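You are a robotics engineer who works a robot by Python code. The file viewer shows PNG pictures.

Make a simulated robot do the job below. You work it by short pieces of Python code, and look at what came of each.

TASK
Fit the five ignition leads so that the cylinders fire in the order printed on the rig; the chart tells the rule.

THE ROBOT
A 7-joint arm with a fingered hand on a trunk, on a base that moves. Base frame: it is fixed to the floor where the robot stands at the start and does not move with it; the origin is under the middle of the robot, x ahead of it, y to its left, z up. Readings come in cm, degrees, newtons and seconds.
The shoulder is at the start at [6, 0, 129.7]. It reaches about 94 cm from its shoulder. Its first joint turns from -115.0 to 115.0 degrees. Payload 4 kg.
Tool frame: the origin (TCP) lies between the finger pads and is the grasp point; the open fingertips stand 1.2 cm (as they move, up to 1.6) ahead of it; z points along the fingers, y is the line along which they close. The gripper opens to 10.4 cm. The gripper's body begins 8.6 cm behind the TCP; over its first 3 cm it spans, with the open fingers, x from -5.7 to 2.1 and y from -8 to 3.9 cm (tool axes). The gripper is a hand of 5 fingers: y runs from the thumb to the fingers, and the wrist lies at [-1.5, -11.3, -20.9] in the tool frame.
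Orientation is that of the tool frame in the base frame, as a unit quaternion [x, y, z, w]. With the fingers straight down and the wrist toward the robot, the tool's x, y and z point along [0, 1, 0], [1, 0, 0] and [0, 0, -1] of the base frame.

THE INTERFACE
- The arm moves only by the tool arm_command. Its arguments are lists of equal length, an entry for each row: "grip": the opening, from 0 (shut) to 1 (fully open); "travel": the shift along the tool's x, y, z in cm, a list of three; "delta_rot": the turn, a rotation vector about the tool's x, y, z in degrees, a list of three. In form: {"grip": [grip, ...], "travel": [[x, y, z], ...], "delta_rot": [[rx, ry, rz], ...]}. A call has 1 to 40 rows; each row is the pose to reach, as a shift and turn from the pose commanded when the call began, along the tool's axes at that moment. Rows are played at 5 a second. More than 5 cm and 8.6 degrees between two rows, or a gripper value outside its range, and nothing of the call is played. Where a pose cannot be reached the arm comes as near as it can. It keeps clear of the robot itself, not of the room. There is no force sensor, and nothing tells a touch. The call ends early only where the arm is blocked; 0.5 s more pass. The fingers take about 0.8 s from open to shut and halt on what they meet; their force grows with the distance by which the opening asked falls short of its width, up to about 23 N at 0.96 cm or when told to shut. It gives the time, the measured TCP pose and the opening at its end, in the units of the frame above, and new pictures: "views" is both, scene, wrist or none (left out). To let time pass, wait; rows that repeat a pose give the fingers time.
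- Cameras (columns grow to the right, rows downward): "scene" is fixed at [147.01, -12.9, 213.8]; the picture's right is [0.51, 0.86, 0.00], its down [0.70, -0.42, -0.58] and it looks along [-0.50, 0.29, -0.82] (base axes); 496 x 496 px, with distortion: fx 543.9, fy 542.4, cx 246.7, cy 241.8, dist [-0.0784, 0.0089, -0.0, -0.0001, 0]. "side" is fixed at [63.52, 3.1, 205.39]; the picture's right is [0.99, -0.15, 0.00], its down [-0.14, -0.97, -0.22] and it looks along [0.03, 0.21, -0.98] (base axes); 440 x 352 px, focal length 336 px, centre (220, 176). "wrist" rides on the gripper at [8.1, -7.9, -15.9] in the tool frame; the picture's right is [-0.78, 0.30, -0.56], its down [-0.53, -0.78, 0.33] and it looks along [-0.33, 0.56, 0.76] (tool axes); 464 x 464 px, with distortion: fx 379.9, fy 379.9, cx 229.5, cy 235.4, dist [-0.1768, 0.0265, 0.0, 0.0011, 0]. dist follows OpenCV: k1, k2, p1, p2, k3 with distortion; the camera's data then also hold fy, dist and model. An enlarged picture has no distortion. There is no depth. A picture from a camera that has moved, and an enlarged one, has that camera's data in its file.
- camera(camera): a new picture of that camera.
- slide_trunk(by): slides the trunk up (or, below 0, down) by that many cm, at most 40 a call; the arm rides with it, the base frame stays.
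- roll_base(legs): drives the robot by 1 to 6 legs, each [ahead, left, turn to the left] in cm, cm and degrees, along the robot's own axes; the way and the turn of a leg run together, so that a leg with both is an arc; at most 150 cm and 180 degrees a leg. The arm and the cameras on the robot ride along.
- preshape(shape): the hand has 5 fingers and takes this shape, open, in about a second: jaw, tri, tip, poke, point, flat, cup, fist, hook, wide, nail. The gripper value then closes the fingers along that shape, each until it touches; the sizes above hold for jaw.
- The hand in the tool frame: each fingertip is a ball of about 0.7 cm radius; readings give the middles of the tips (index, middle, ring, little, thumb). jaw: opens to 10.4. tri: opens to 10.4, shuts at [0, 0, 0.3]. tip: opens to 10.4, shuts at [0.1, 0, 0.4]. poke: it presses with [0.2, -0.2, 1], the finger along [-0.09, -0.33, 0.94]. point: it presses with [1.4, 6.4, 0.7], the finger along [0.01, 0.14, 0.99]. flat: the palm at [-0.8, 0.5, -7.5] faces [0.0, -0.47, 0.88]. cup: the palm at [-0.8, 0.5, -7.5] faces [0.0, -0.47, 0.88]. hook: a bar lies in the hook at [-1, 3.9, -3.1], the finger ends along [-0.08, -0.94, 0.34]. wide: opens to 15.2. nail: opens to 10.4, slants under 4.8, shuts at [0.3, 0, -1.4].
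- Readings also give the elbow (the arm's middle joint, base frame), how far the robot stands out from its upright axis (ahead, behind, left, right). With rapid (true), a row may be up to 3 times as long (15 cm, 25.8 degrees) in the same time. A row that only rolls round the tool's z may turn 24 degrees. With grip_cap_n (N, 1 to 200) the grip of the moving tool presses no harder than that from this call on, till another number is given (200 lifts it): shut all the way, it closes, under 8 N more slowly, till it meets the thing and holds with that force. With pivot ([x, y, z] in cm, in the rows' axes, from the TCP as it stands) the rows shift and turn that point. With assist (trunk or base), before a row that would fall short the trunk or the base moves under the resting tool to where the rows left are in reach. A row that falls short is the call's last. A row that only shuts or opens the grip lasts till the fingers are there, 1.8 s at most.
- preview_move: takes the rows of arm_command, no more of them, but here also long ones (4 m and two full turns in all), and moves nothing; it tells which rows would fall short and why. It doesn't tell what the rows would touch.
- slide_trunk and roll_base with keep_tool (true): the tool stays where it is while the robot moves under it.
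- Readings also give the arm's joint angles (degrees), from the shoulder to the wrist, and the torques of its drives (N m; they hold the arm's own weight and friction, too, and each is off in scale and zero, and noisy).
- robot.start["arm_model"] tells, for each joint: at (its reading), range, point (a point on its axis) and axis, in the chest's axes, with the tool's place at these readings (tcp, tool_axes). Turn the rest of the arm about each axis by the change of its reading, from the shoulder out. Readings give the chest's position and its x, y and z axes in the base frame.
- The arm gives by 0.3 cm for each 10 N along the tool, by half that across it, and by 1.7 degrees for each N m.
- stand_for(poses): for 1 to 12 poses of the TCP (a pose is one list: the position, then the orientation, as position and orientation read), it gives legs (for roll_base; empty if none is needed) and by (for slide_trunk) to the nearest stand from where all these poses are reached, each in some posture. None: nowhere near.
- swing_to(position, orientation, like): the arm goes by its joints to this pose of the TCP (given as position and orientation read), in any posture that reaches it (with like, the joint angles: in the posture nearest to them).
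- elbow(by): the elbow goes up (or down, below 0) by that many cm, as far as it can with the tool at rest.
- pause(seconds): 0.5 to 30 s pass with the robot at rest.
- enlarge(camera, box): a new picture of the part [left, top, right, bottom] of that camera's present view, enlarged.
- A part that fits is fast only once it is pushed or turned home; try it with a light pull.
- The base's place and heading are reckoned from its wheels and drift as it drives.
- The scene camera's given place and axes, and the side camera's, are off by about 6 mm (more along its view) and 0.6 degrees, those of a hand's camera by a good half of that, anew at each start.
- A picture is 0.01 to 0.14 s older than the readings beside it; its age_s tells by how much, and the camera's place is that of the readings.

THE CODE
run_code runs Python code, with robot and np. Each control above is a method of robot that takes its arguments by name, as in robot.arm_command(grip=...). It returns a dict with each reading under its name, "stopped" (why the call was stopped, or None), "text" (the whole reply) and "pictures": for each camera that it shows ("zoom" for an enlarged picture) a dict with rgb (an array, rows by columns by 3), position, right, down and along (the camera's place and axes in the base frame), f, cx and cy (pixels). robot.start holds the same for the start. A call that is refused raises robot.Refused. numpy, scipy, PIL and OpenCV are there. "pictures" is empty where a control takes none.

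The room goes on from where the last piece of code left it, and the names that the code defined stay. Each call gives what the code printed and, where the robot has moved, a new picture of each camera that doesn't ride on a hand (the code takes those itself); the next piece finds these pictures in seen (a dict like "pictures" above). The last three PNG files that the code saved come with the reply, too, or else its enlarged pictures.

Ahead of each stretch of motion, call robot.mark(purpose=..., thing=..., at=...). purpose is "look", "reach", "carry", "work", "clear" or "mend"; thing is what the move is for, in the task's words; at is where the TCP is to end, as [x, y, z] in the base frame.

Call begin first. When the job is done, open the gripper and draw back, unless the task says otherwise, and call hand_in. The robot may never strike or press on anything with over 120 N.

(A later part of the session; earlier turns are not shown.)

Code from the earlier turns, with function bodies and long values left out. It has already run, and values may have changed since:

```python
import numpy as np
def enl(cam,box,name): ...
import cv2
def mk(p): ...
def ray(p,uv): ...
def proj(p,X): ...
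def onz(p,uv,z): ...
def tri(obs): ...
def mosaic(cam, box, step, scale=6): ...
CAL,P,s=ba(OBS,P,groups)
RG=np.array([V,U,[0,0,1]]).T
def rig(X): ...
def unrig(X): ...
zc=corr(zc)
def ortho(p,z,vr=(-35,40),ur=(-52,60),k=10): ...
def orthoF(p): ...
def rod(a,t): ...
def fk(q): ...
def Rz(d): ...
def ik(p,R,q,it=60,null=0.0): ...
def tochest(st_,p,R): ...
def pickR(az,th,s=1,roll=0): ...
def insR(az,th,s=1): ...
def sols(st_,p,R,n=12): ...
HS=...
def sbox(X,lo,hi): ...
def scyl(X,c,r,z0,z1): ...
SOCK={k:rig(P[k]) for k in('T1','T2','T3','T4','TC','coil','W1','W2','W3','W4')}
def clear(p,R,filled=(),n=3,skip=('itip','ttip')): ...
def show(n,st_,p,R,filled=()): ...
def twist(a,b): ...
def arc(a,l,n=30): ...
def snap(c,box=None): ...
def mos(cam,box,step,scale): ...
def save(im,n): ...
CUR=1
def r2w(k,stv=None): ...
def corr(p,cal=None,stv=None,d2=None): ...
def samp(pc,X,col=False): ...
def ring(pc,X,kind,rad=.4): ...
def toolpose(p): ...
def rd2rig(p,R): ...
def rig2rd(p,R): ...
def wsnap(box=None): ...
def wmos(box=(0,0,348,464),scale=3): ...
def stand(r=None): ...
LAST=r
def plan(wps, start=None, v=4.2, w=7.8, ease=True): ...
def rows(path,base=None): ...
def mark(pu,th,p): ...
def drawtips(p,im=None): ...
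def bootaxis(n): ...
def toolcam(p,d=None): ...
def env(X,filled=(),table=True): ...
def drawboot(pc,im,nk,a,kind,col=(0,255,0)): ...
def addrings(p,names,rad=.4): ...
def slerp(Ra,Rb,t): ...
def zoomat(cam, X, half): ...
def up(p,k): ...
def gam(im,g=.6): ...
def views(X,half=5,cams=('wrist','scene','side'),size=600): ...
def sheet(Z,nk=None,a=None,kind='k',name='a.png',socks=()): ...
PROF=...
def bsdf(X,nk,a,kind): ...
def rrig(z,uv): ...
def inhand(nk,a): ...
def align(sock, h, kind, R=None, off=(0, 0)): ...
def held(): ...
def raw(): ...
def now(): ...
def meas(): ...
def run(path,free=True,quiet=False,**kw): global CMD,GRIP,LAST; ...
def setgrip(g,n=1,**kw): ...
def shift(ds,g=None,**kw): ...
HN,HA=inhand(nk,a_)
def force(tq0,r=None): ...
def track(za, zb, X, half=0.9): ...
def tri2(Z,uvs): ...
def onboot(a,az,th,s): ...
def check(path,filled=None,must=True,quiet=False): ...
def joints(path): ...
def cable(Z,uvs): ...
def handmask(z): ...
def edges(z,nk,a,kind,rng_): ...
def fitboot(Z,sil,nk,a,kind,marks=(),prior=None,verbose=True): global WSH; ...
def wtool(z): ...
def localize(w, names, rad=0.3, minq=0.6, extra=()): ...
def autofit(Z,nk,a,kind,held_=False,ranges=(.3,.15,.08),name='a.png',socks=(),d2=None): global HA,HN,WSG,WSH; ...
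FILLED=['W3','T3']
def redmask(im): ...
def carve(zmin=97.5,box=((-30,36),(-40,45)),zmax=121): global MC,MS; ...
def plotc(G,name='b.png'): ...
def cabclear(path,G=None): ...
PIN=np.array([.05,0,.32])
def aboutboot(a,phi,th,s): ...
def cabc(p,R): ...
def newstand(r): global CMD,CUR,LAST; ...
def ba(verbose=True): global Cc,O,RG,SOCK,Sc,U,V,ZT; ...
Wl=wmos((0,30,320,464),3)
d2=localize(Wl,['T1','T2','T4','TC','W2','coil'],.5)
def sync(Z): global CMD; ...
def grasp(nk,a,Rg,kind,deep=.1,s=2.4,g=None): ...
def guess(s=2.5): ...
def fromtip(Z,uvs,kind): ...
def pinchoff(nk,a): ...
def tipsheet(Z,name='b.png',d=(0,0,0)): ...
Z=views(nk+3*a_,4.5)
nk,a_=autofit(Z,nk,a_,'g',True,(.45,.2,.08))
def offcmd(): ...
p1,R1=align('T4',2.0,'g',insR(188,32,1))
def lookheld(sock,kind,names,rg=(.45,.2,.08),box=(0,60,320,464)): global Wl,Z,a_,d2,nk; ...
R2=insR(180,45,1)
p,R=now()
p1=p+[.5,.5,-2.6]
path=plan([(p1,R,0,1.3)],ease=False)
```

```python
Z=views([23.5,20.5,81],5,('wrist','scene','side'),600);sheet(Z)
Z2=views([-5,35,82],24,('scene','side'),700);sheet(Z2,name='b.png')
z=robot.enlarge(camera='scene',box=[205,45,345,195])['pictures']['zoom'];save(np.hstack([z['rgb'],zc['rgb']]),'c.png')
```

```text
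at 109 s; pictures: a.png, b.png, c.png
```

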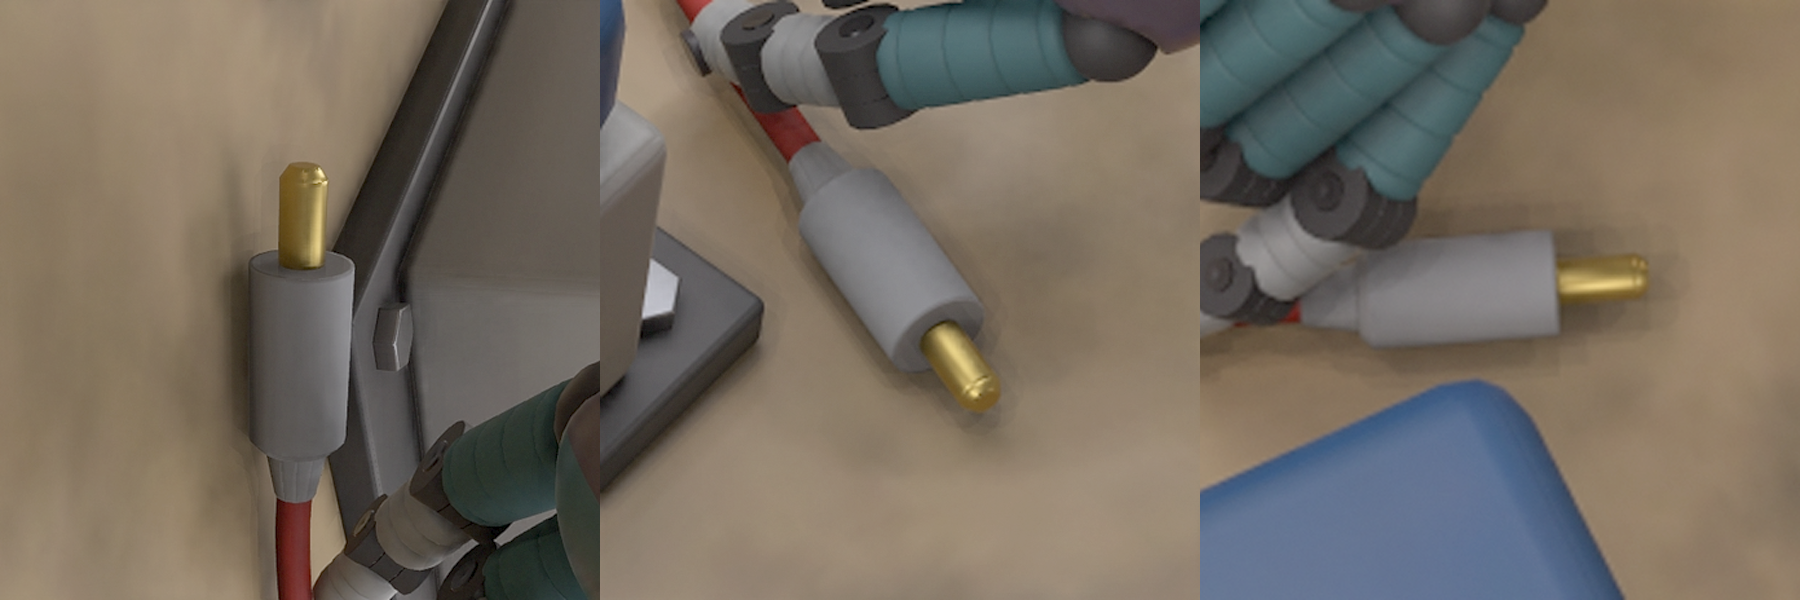

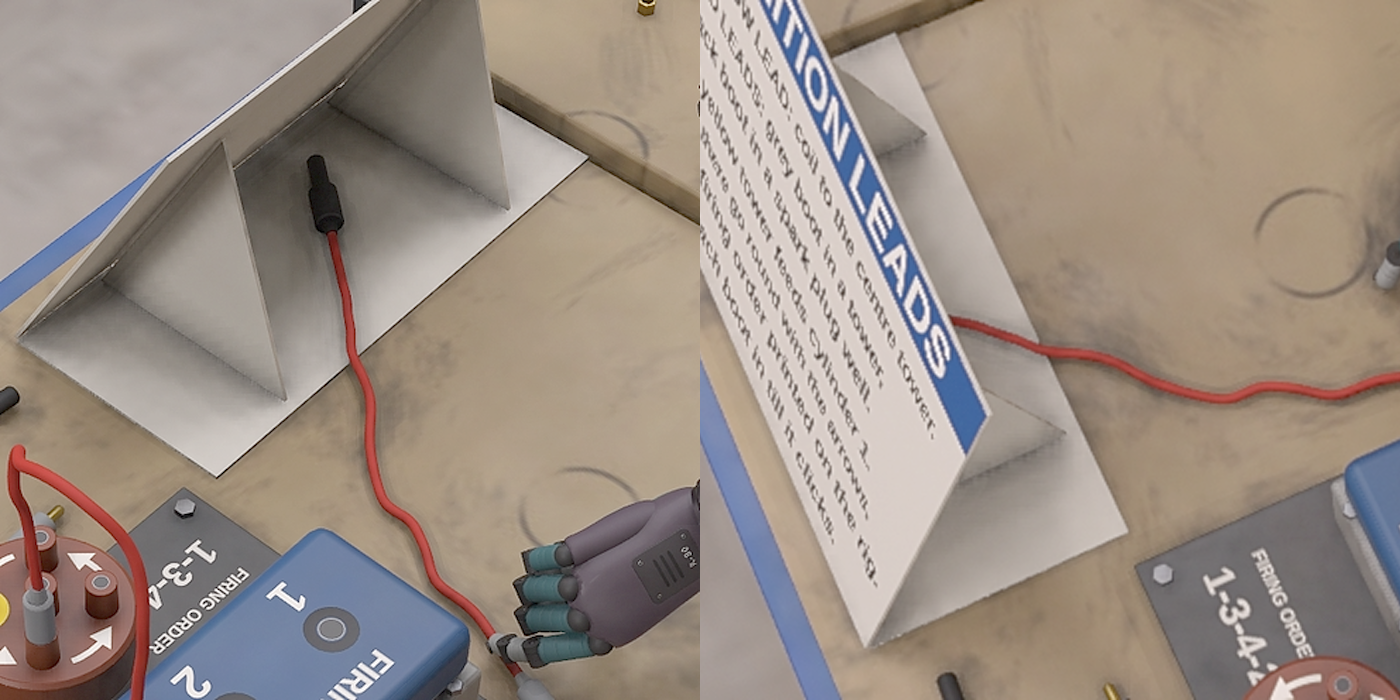

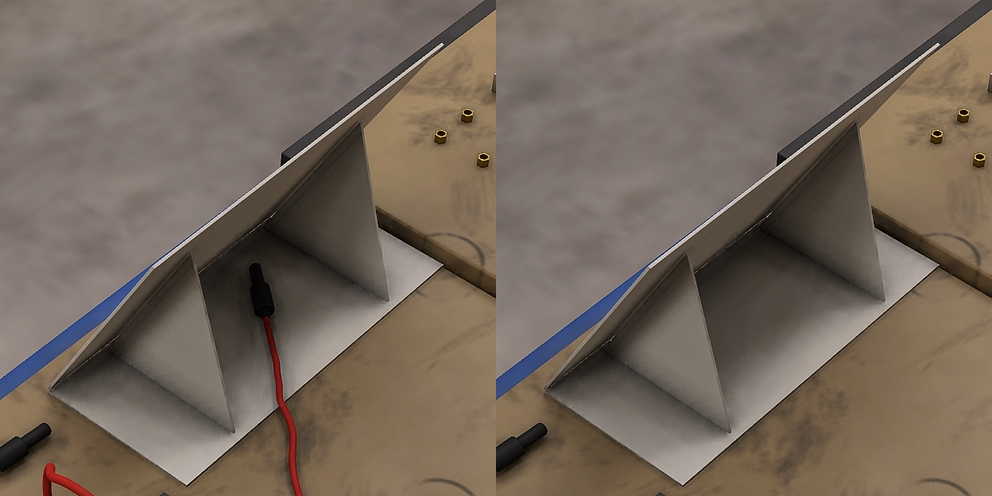

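```python
n0,e=tri2(Z,{'wrist':(293,499),'scene':(204,150)});t0,e2=tri2(Z,{'wrist':(304,162),'side':(449,273)});a0=(t0-n0)/np.linalg.norm(t0-n0)
Z=views(n0+3*a0,4.5);nk,a_=autofit(Z,t0-6*a0,a0,'g')
az=np.degrees(np.arctan2(a_[1],a_[0]));print(az)
F=stand()
for th,roll in((12,0),(12,-7),(12,7)):
    R=pickR(az,th,1,roll);show(f'{th} {roll}',F,nk+2.8*a_-R@PIN,R,FILLED)
Rg=pickR(az,12,1,0);pre=nk+2.8*a_+[1,3.5,13]
p,R=now();path=plan([(p+[1,1.5,5],slerp(R,Rg,.15),.6),(pre+[-1,1,0],slerp(R,Rg,.8),.8),(pre,Rg,1)]);check(path,must=False);print(joints(path)[::3].round())
```

```text
{'wrist': (64, 0.12), 'scene': (49, 0.13), 'side': (55, 0.15)} neck [20.49 22.04 80.65] tip [26.04 19.78 81.05] axis [ 0.924 -0.377  0.067] wshift [-0.02  0.05 -0.21]
-22.183974733560362
12 0 [(0.5, 'head', 'iPIP'), (0.6, 'plate', 'iDIP'), (1.3, 'cover', 'iPIP')] [(54, [6, 84, -21, 86, -99, -61, 30]), (50, [3, 85, -26, 86, -94, -65, 30])]
12 -7 [(0.9, 'plate', 'iDIP'), (1.0, 'head', 'iPIP'), (1.6, 'table', 'tIP')] [(53, [16, 84, -14, 84, -105, -62, 28]), (51, [13, 85, -17, 84, -102, -64, 27])]
12 7 [(-0.0, 'head', 'iPIP'), (0.2, 'plate', 'iDIP'), (0.9, 'cover', 'iPIP')] [(62, [50, 88, 36, 88, -25, 29, -81]), (57, [35, 81, 18, 88, 21, 29, -114])]
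10 rows; clearance [(3.8, 'table', 'iDIP', 0), (6.3, 'cover', 'iDIP', 9)] | every row is in reach
[[  17.   84.  -21.   96.  -72.  -74.  -48.    0.]
 [  11.   70.  -28.  104.  -85.  -69.  -17.    0.]
 [   4.   66.  -32.  102.  -97.  -69.   15.    0.]
 [   2.   68.  -34.   98. -103.  -72.   32.    0.]]
at 109 s; pictures: scene, side, a.png
```

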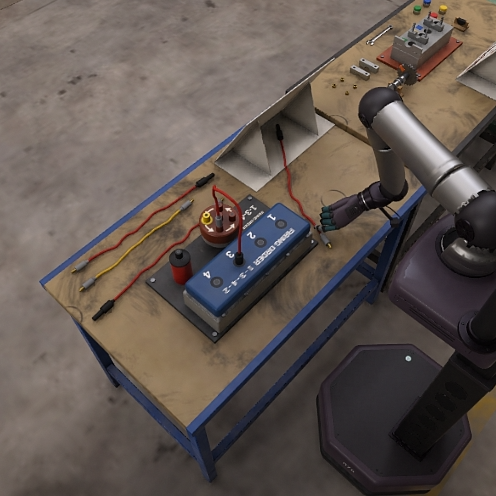

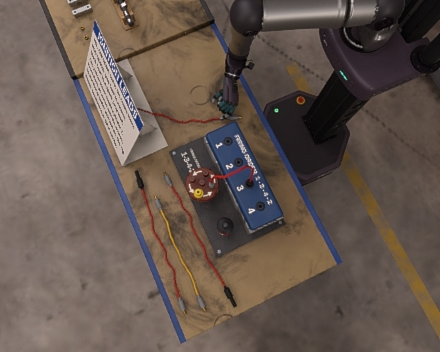

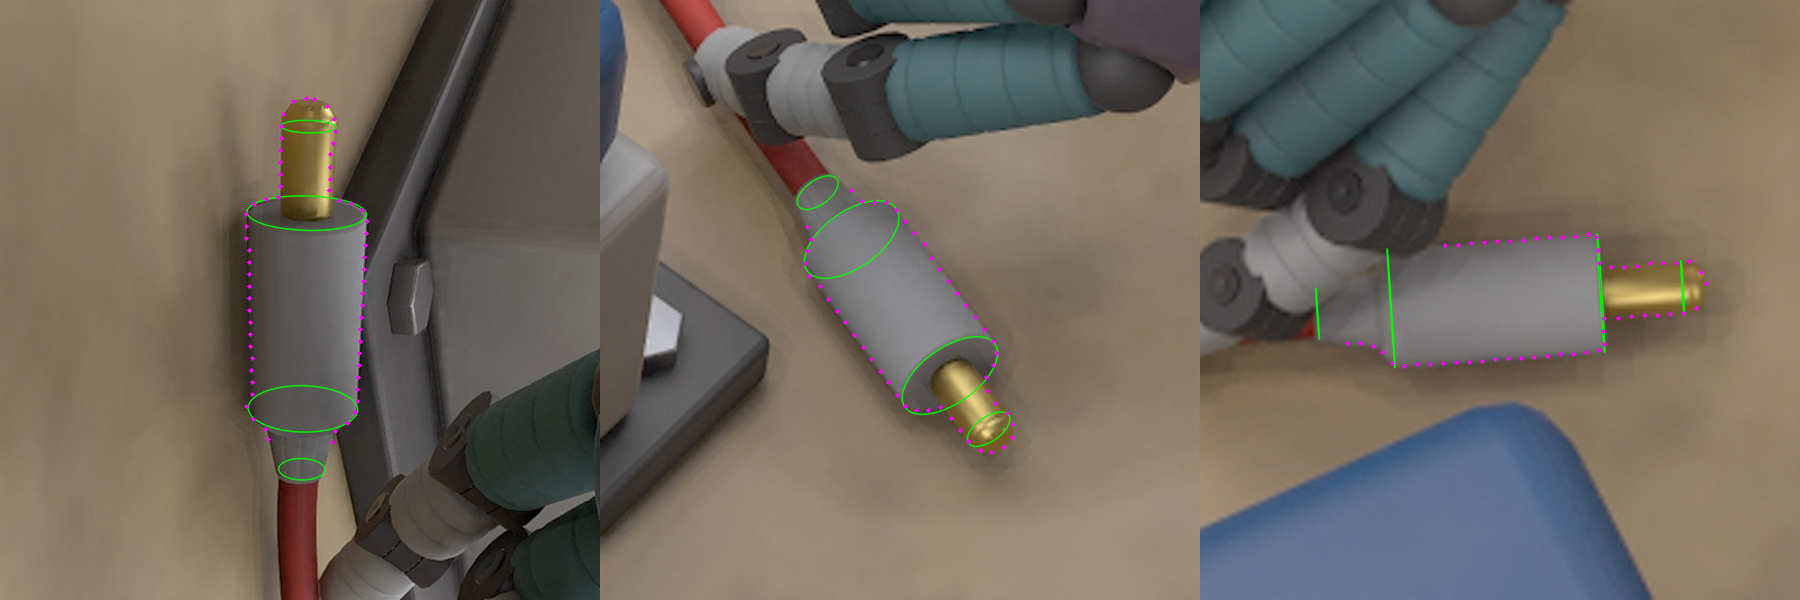

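```python
mark('mend','grey boot of lead 4, to grip with three fingers',nk+2.8*a_)
check(path);run(path)
LAST=robot.preshape(shape='tri');GRIP=1.0;print(LAST['fingertips'],LAST['gripper_width'])
Wl=wmos((0,0,348,464),2.5);save(drawtips(Wl),'b.png')
Z=views(nk+3*a_,4.5);nk,a_=autofit(Z,nk,a_,'g',ranges=(.45,.2,.08))
```

```text
10 rows; clearance [(3.8, 'table', 'iDIP', 0), (6.3, 'cover', 'iDIP', 9)] | every row is in reach
t 111.3 at [24.05 24.46 93.79] err [-0.03 -0.03 -0.05] [0.28 0.21 0.05] w 9.3 tips [0.07, 5.46, 0.45] [0.01, -5.84, 0.13] q [2, 68, -34, 98, -103, -72, 32] tq [-1.64, -18.13, -3.45, -1.13, 0.04, -0.85, 0.1]
[[0.8, 5.87, 0.26], [-0.88, 5.22, 0.38], [-2.5, -0.71, -5.48], [-3.55, -0.9, -6.13], [0.01, -5.84, 0.13]] 9.42
{'wrist': (58, 0.09), 'scene': (48, 0.09), 'side': (67, 0.16)} neck [20.52 21.97 80.7 ] tip [26.1  19.77 80.93] axis [ 0.93  -0.366  0.037] wshift [-0.05 -0.01  0.02]
at 119 s; pictures: scene, side, b.png, a.png
```

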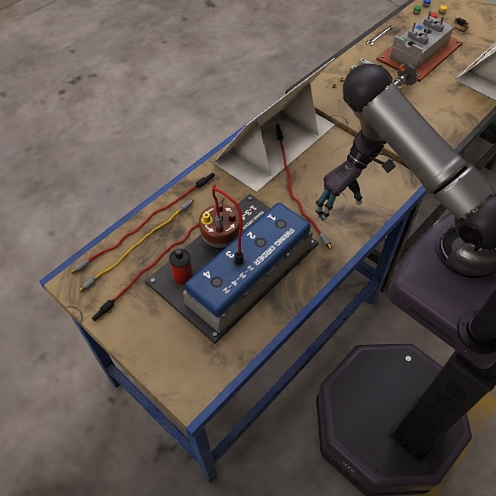

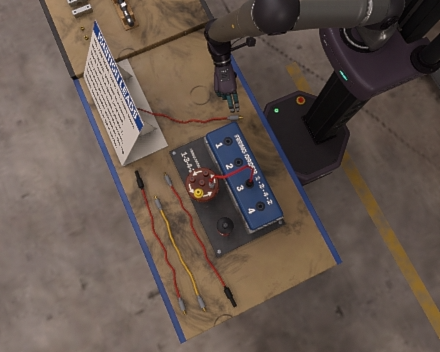

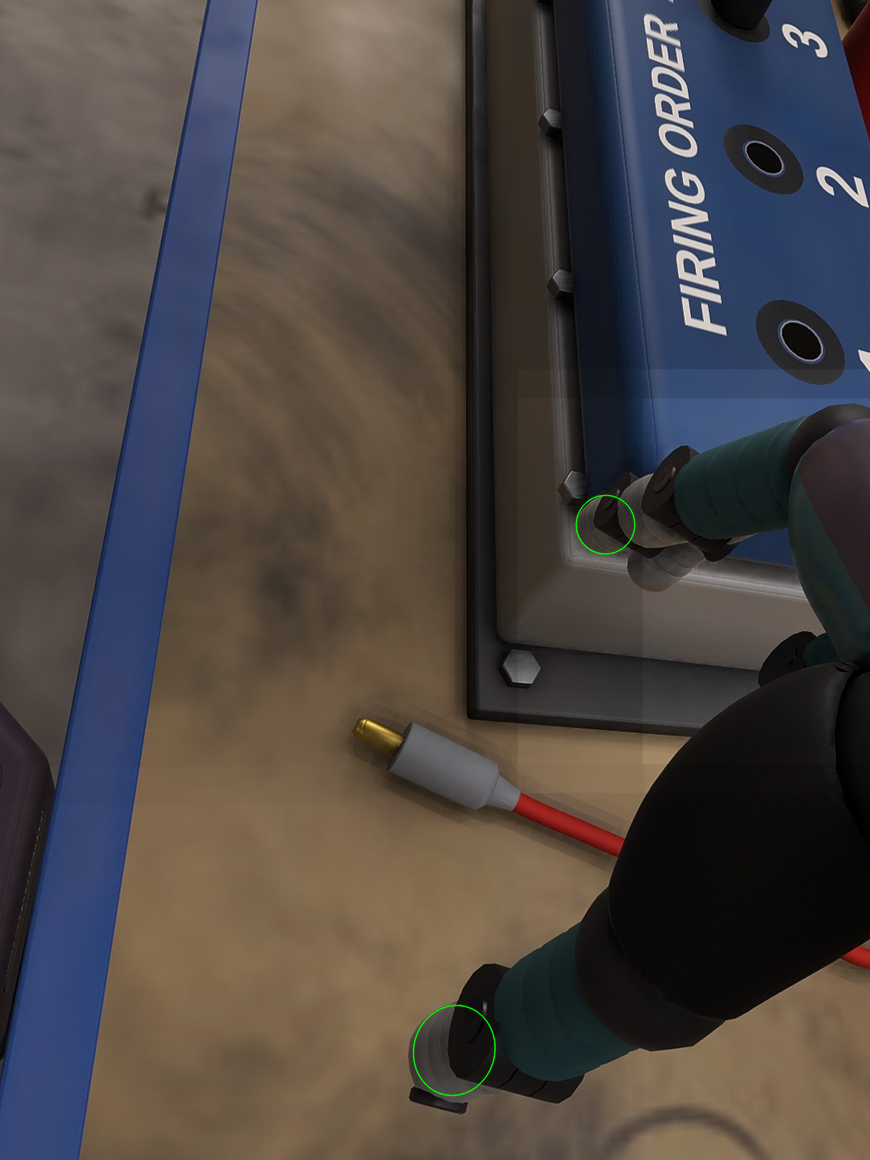

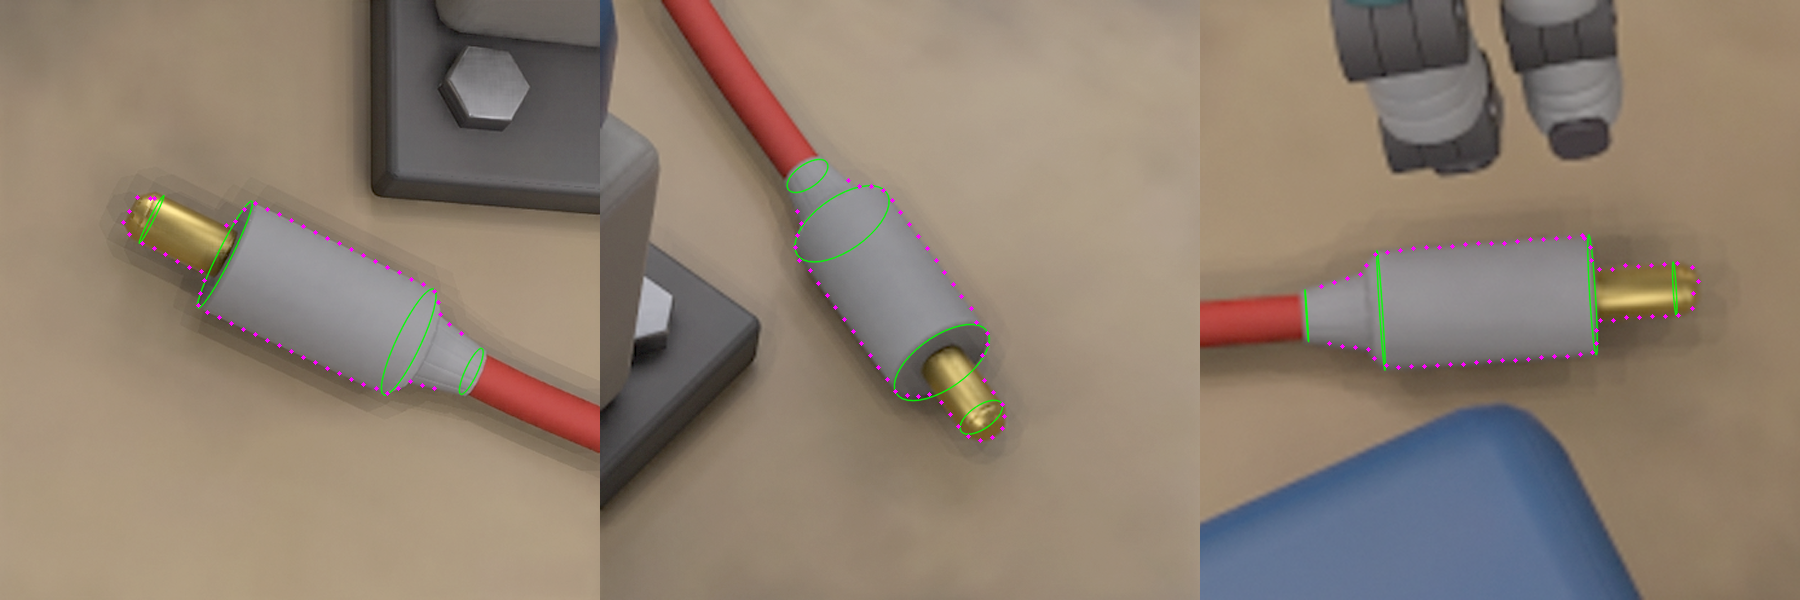

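```python
HTIP=dict(HS)
HS.update({'itip':(.8,1.9,.3,.72),'iDIP':(.9,2.8,-1.6,.9),'iPIP':(1.1,3.4,-3.7,1),'mD':(-.9,2.8,-1.6,.9),'mP':(-1,3.5,-4,1)})
PIN=np.array([0,0,.32])
def tipsmid():
    f=np.array(LAST['fingertips']);fi=(f[0]+f[1])/2 if LAST['shape']=='tri' else f[0];return fi,f[4]
def offcmd():
    p,R=now();fi,tt=tipsmid();tm=p+R@(fi+tt)/2;s=(tm-nk)@a_;n=R[:,2]-a_*(a_@R[:,2]);print('by cmd: s',s.round(2),'outward',((nk-tm)@n/np.linalg.norm(n)).round(2),'lateral',((nk+s*a_-tm)@R[:,1]).round(2),np.array(LAST['fingertips'])[[0,1,4]].tolist())
Rg=aboutboot(a_,0,10,1);pg=nk+2.6*a_-Rg@PIN+[0,0,.03]-.33*Rg[:,1]
path=plan([(pg+[.2,.8,6],Rg,.3,2.5),(pg+[0,.05,1.8],Rg,.23,1.8),(pg,Rg,.23,.7)]);check(path);run(path)
Z=views(nk+3*a_,4.5);nk,a_=autofit(Z,nk,a_,'g',ranges=(.45,.2,.08));offcmd();tipsheet(Z)
```

```text
10 rows; clearance [(0.3, 'plate', 'mD', 9), (0.5, 'plate', 'mD', 8)] | every row is in reach
t 123.8 at [22.96 21.47 81.55] err [-0.04  0.13  0.4 ] [-0.45  0.3  -0.29] w 2.33 tips [0.83, 1.87, 0.45] [0.02, -1.95, 0.29] q [4, 85, -26, 86, -95, -66, 30] tq [-2.16, -14.89, -0.41, -0.25, -0.08, 0.25, -0.09]
{'wrist': (55, 0.08), 'scene': (37, 0.07), 'side': (24, 0.08)} neck [20.58 22.14 80.73] tip [26.24 20.16 80.78] axis [ 0.944 -0.33   0.008] wshift [ 0.05  0.03 -0.01]
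by cmd: s 2.59 outward 0.18 lateral 0.19 [[0.83, 1.87, 0.45], [-0.9, 1.57, 0.35], [0.02, -1.95, 0.29]]
at 124 s; pictures: scene, side, a.png, b.png
```

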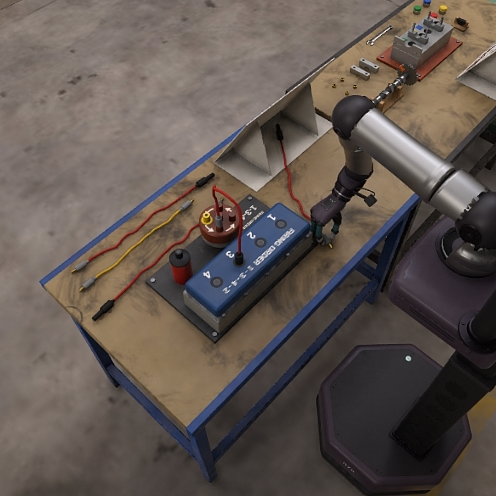

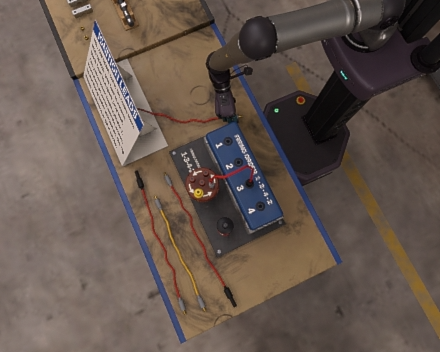

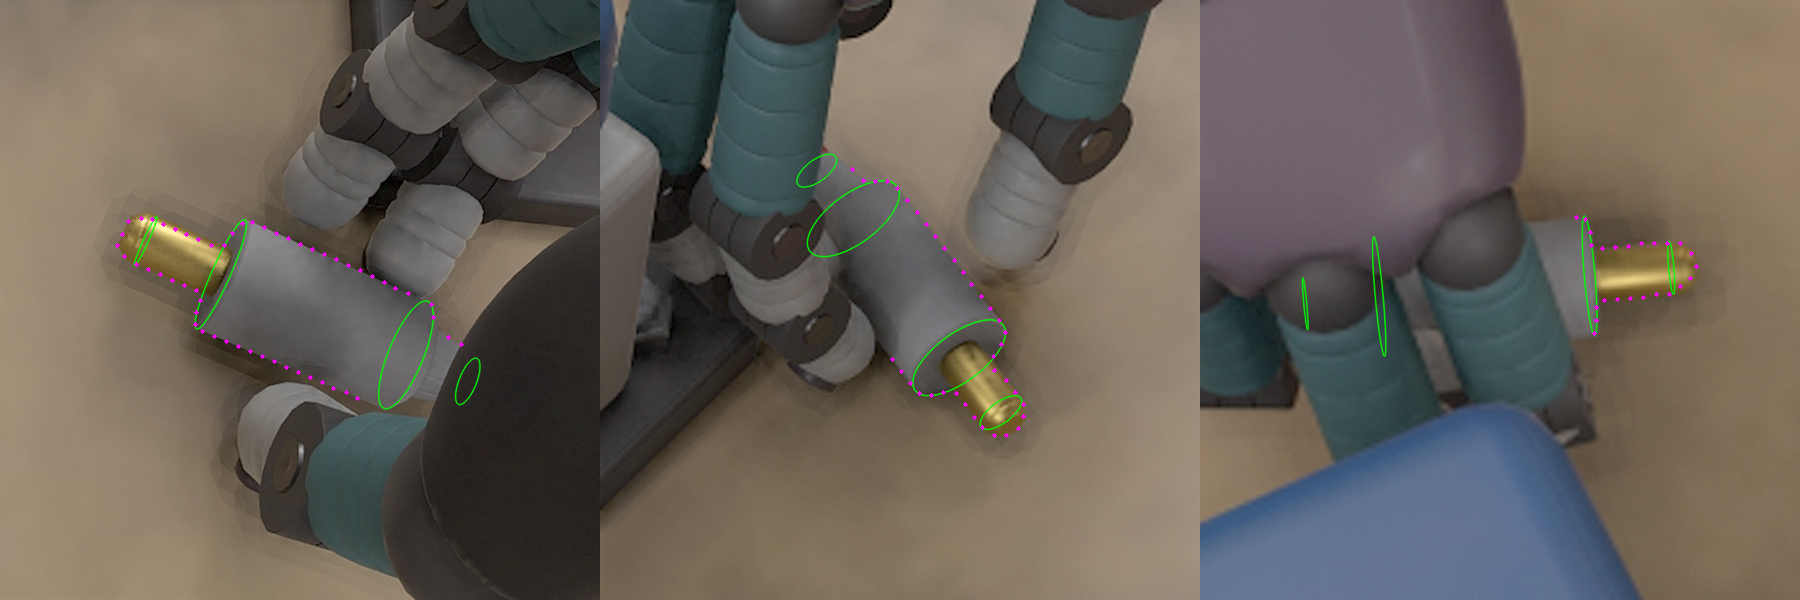

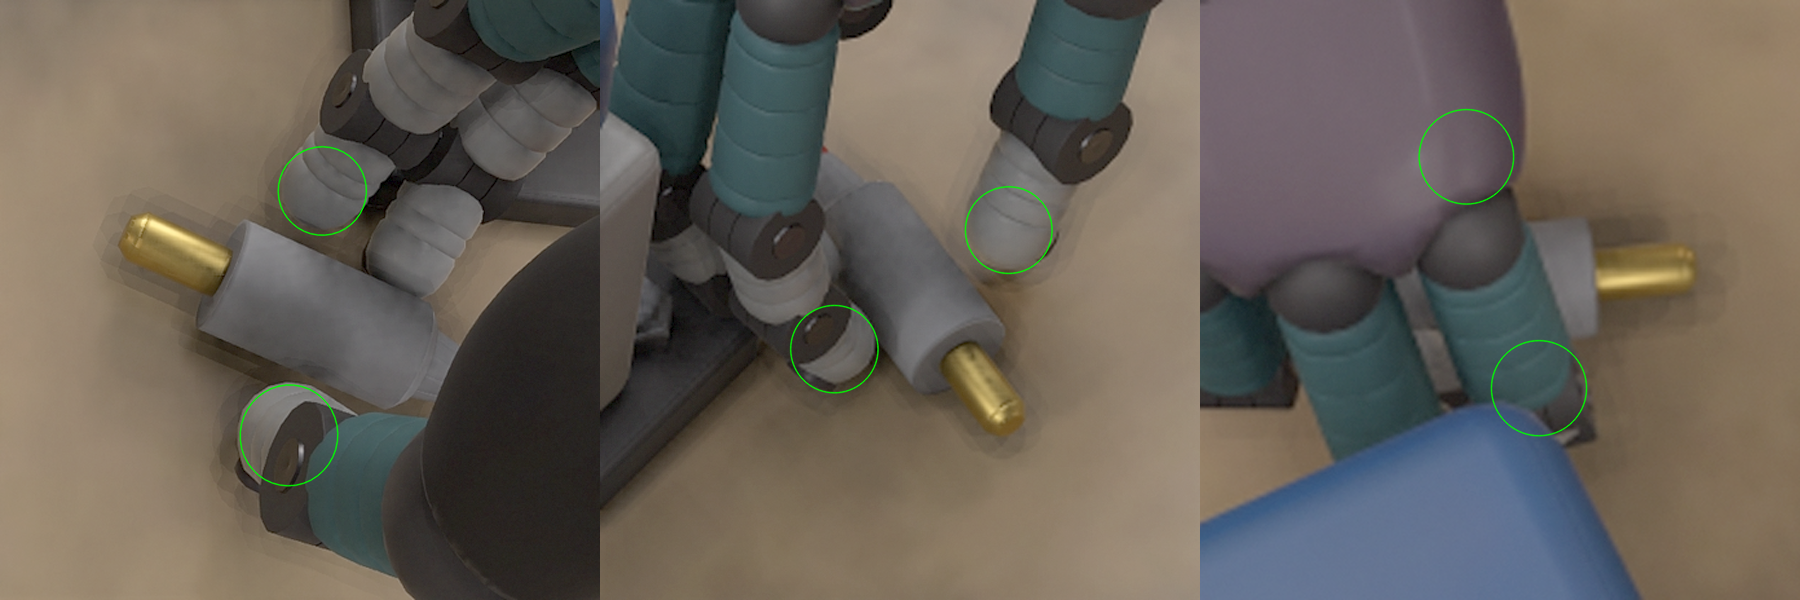

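```python
p,R=now();p1=p-.55*R[:,1];p1[2]=p[2]-.08
run([(p-.3*R[:,1]+[0,0,.1],R,.23),(p1,R,.23)],free=False)
Z=views(nk+3*a_,4.5);nk,a_=autofit(Z,nk-.4*R[:,1],a_,'g',ranges=(.45,.2,.08));offcmd();tipsheet(Z)
```

```text
t 124.7 at [23.26 21.98 81.56] err [0.07 0.08 0.37] [-0.45  0.46 -0.25] w 2.39 tips [0.83, 2.05, 0.39] [0.02, -1.95, 0.29] q [4, 85, -26, 86, -95, -66, 29] tq [-2.55, -14.08, -0.77, -0.18, -0.06, 0.4, -0.03]
{'wrist': (59, 0.11), 'scene': (35, 0.09), 'side': (24, 0.1)} neck [20.61 22.22 80.72] tip [26.31 20.35 80.72] axis [ 0.95  -0.311  0.   ] wshift [-0.12  0.11 -0.01]
by cmd: s 2.63 outward 0.1 lateral 0.41 [[0.83, 2.05, 0.39], [-0.87, 2.15, 0.51], [0.02, -1.95, 0.29]]
at 125 s; pictures: scene, side, a.png, b.png
```

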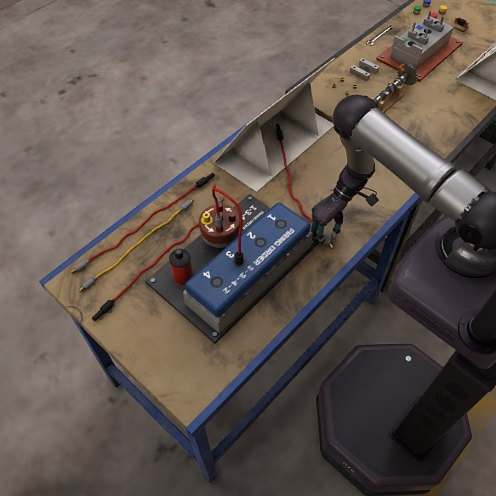

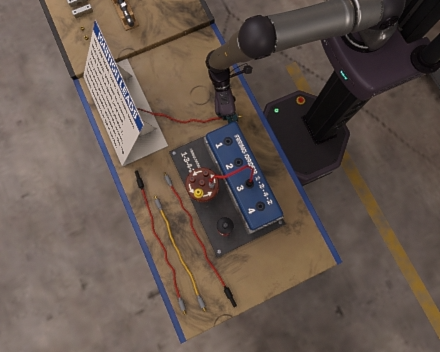

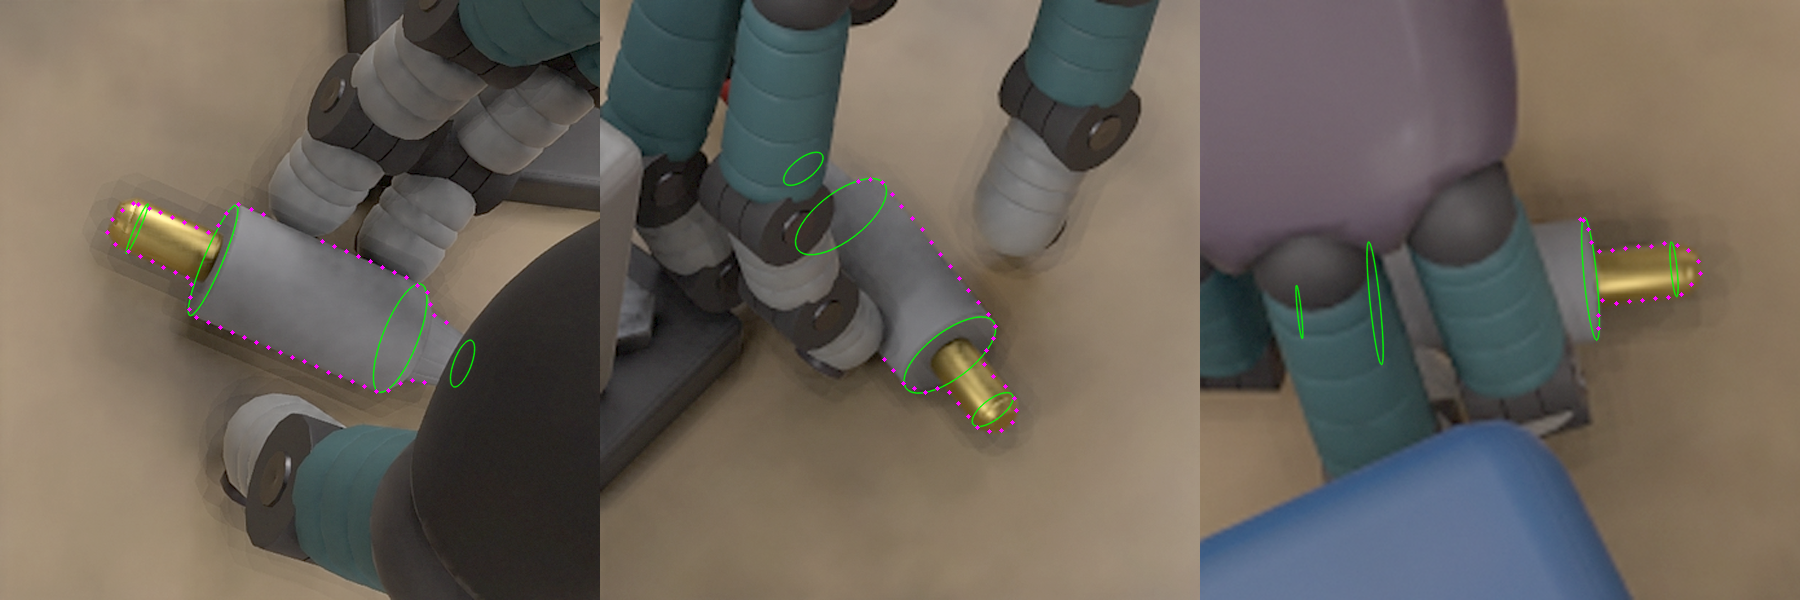

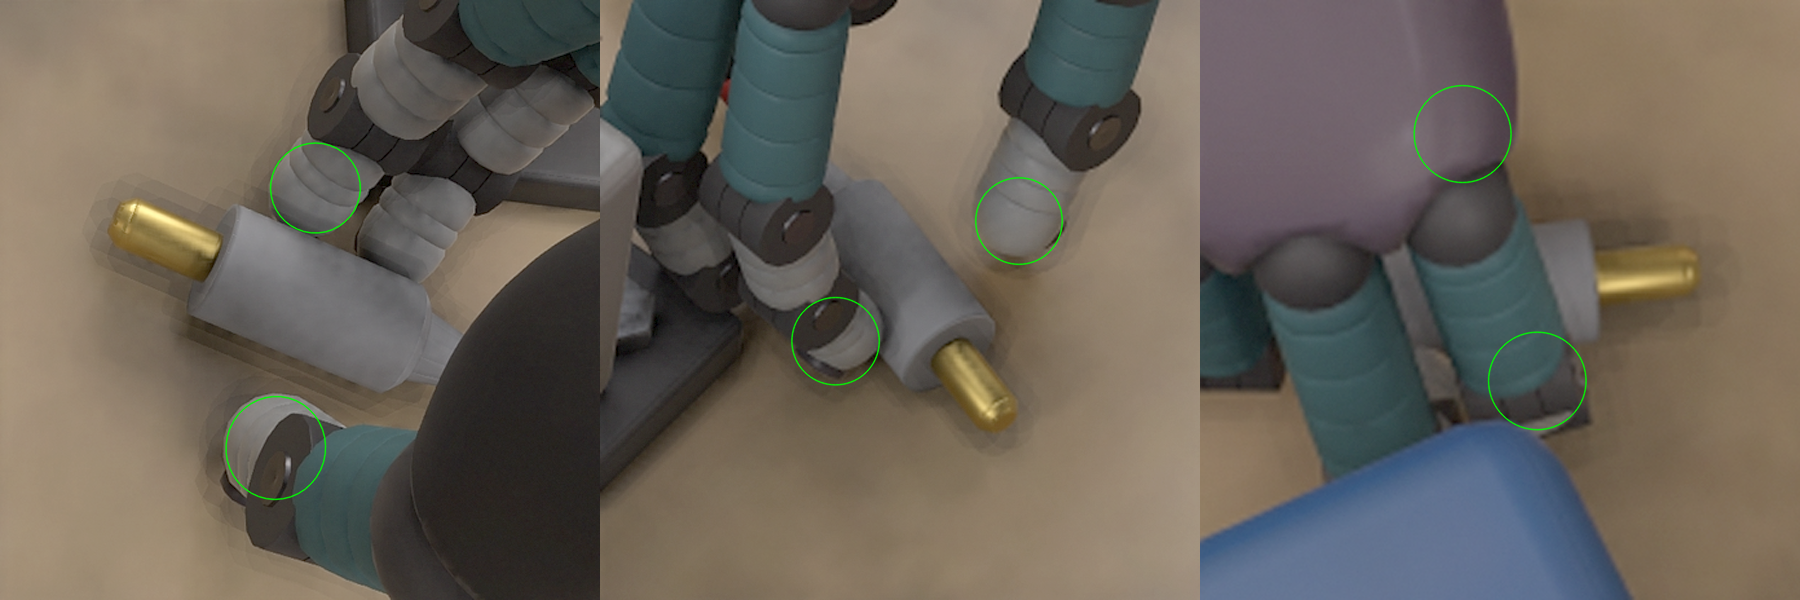

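```python
az=np.degrees(np.arctan2(a_[1],a_[0]));Rg=pickR(az,5,1,-4);print([(Rg@np.array(t))[2].round(2) for t in([.8,1.4,.35],[-.88,1.4,.4],[0,-1.4,.24])])
pg=nk+2.55*a_-Rg@PIN-.25*Rg[:,1];pg[2]=81.2
p,R=now();print(p,pg,clear(pg,Rg,FILLED))
run([((p+pg)/2+[0,0,.35],slerp(R,Rg,.6),.23),(pg,Rg,.23),(pg,Rg,0),(pg,Rg,0)],free=False)
def autofit(Z,nk,a,kind,held_=False,ranges=(.3,.15,.08),name='a.png',socks=(),d2=None):
    global WSH,HN,HA,WSG
    WSH=np.zeros(3);prior=None;Z=dict(Z);zw=Z.get('wrist');WSG=.08
    if d2 is not None:zw['d2']=d2;WSG=.03
    if held_:
        pw,Rw_=wtool(zw);ti,tt=tipsmid();tm=pw+Rw_@(ti+tt)/2;tl=Rw_@(ti-tt)/np.linalg.norm(ti-tt)
        prior=lambda n,b,sh:np.r_[np.cross(tm+sh-n,b)/.15,((tm+sh-n)-b*(b@(tm+sh-n)))@tl/.05,b@tl/.08,sh/WSG]
    def shifted():
        q=dict(zw);q['position']=np.array(zw['position'])+r2w(CUR)[0].T@RG@WSH;return q
    for rg in ranges:
        Z2=dict(Z)
        if zw:Z2['wrist']=shifted()
        sil={c:edges(z,nk,a,kind,rg) for c,z in Z2.items()};nk,a=fitboot(Z,sil,nk,a,kind,prior=prior,verbose=False)
    if zw:Z['wrist']=shifted()
    rs={c:[bsdf(x[0]+(((nk+3*a-x[0])@x[1])+np.arange(-6,6,.04))[:,None]*x[1],nk,a,kind).min() for x in [rrig(Z[c],uv) for uv in sil[c]]] for c in sil}
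    tip=nk+PROF[kind][-1,0]*a
    print({c:(len(v),round(float(np.median(np.abs(v)))*10,2)) for c,v in rs.items() if v},'neck',nk.round(2),'tip',tip.round(2),'axis',a.round(3),'wshift',WSH.round(2))
    for k in socks:print('tip -',k,(tip-SOCK[k]).round(2))
    if held_:
        s=(tm+WSH-nk)@a;print('pinch s',s.round(2),'off',(Rw_.T@(nk+s*a-tm-WSH)).round(2),'axis in tool',(Rw_.T@a).round(3),'tipline',(a@tl).round(3))
        p,R=now();HN,HA=R.T@(nk-p),R.T@a
    ims=[]
    for c,z in Z.items():
        im=drawboot(corr(z),gam(z['rgb']).copy(),unrig(nk),RG@a,kind)
        for uv in sil[c]:cv2.circle(im,(int(round(uv[0])),int(round(uv[1]))),2,(255,0,255),-1)
        for k in socks:
            t=np.linspace(0,6.3,40);rr=.78 if k[0]=='W' else .48
            cv2.polylines(im,[(proj(corr(z),P[k]+rr*np.c_[np.cos(t),np.sin(t),0*t])*16).astype(np.int32)],True,(255,255,0),1,cv2.LINE_AA,4)
        ims.append(im)
    save(np.hstack(ims),name);return nk,a
Z=views(nk+3*a_,4.5);nk,a_=autofit(Z,nk-.25*Rg[:,1],a_,'g',True,(.45,.2,.08));offcmd()
```

```text
[np.float64(-0.18), np.float64(-0.38), np.float64(-0.34)]
[23.18954807 21.89713095 81.18424908] [23.0878263  21.69603859 81.2       ] [(0.8, 'plate', 'mD'), (1.7, 'head', 'mP'), (1.9, 'table', 'tIP')]
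t 126.7 at [23.09 21.78 81.15] err [-0.    0.08 -0.05] [ 0.46 -0.11 -0.1 ] w 1.02 tips [0.79, 1.13, 0.39] [-0.09, -1.33, 0.18] q [6, 84, -24, 88, -92, -65, 17] tq [-1.89, -16.88, -1.26, -0.09, 0.16, -0.69, 0.0]
{'wrist': (34, 0.15), 'scene': (18, 0.2), 'side': (7, 0.22)} neck [20.7  22.5  80.64] tip [26.49 20.97 81.01] axis [ 0.965 -0.255  0.061] wshift [-0.03  0.05  0.04]
pinch s 2.46 off [-0.   -0.04  0.06] axis in tool [ 0.998 -0.056  0.022] tipline -0.031
by cmd: s 2.49 outward 0.14 lateral -0.11 [[0.79, 1.13, 0.39], [-0.85, 1.21, 0.24], [-0.09, -1.33, 0.18]]
at 127 s; pictures: scene, side, a.png
```

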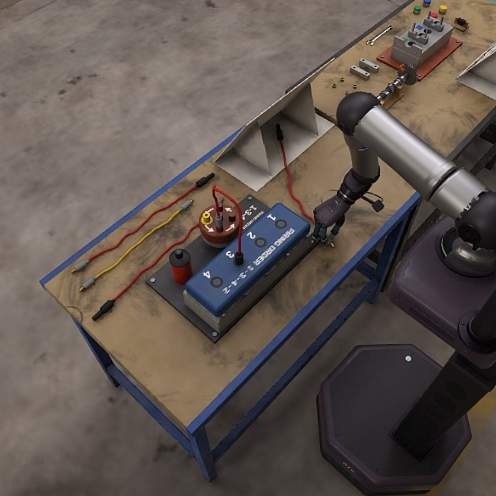

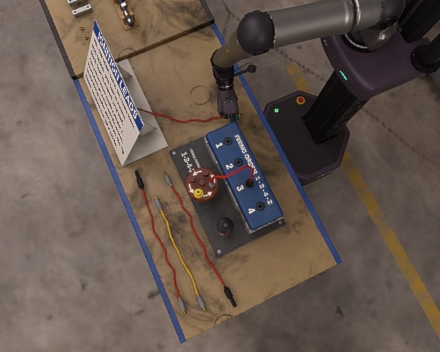

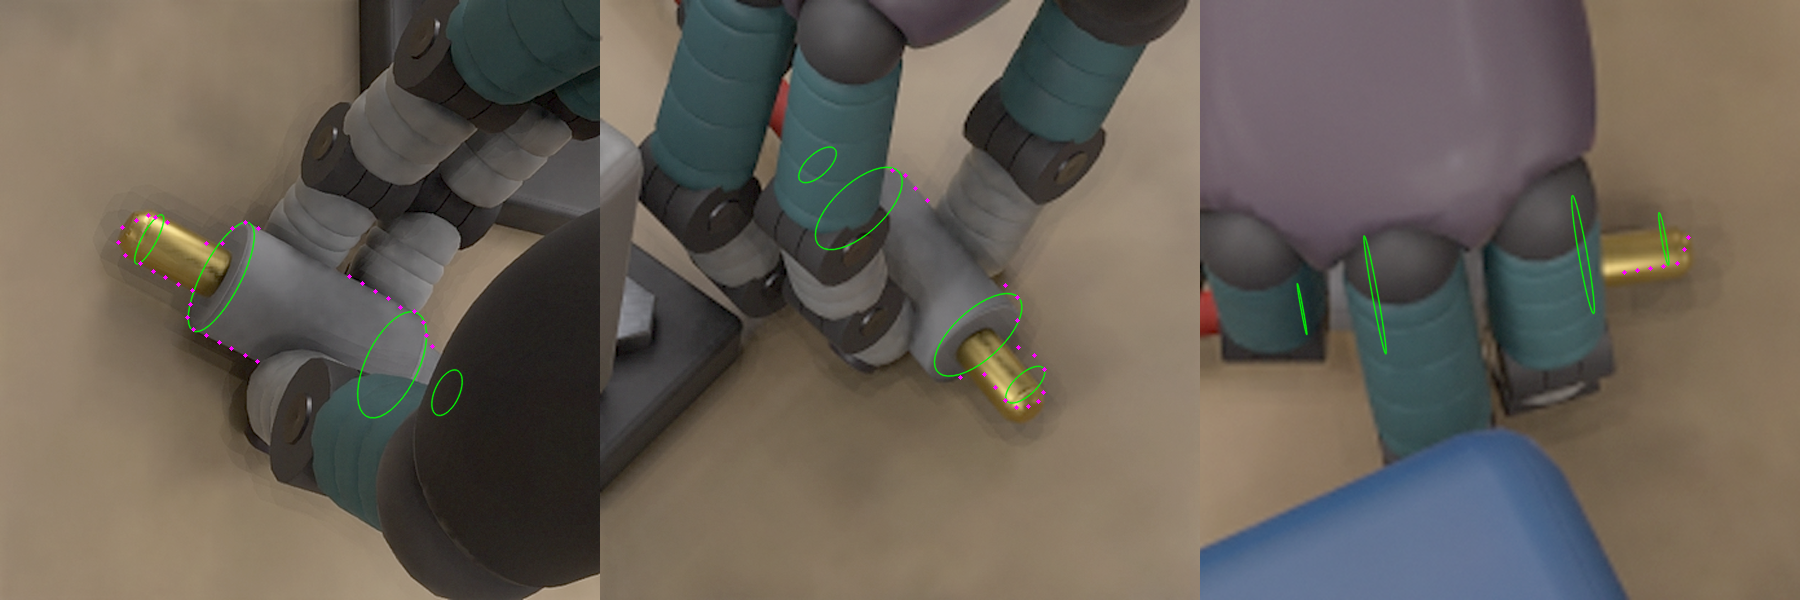

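```python
p,R=now();HA=np.array([.997,0,.075]);HN=np.array([0,0,.33])-2.5*HA
Rm=insR(168,60,1)
path=plan([(p+[.4,1,4],R,0,2),([25,22,100],slerp(R,Rm,.4),0,3.5),([24,18,114],Rm,0,3)]);check(path)
mark('carry','grey boot of lead 4 to the third tower from the yellow one',SOCK['T4']+[0,0,1.9])
run(path)
def guess(s=None):
    p,R=now();ti,tt=tipsmid();tl=(ti-tt)/np.linalg.norm(ti-tt);s=((ti+tt)/2-HN)@HA if s is None else s;b=HA-tl*(tl@HA);b/=np.linalg.norm(b)
    return p+R@((ti+tt)/2-s*b),R@b
nk,a_=guess();Z=views(nk+3*a_,4.5);nk,a_=autofit(Z,nk,a_,'g',True,(.45,.2,.08));offcmd()
Z2=views([8,26,92],26,('scene','side'),700);sheet(Z2,name='b.png')
```

```text
14 rows; clearance [(1.7, 'plate', 'mD', 0), (2.5, 'head', 'iPIP', 1)] | every row is in reach
t 130.2 at [ 24.    18.01 113.74] err [ 0.    0.01 -0.26] [ 0.09 -0.16 -0.02] w 1.01 tips [0.91, 1.08, 0.46] [-0.09, -1.37, 0.21] q [-13, 22, -39, 133, -93, -55, -2] tq [-1.02, -9.78, -1.33, -2.96, 0.51, -0.71, 0.05]
{'wrist': (38, 0.06), 'scene': (13, 0.14), 'side': (10, 0.33)} neck [ 21.7   18.31 114.85] tip [ 26.69  17.71 111.57] axis [ 0.832 -0.099 -0.546] wshift [-0.01 -0.    0.01]
pinch s 2.56 off [-0.    0.01  0.07] axis in tool [ 0.995 -0.075  0.058] tipline -0.011
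by cmd: s 2.46 outward 0.17 lateral 0.08 [[0.91, 1.08, 0.46], [-0.79, 1.3, 0.4], [-0.09, -1.37, 0.21]]
at 130 s; pictures: scene, side, a.png, b.png
```

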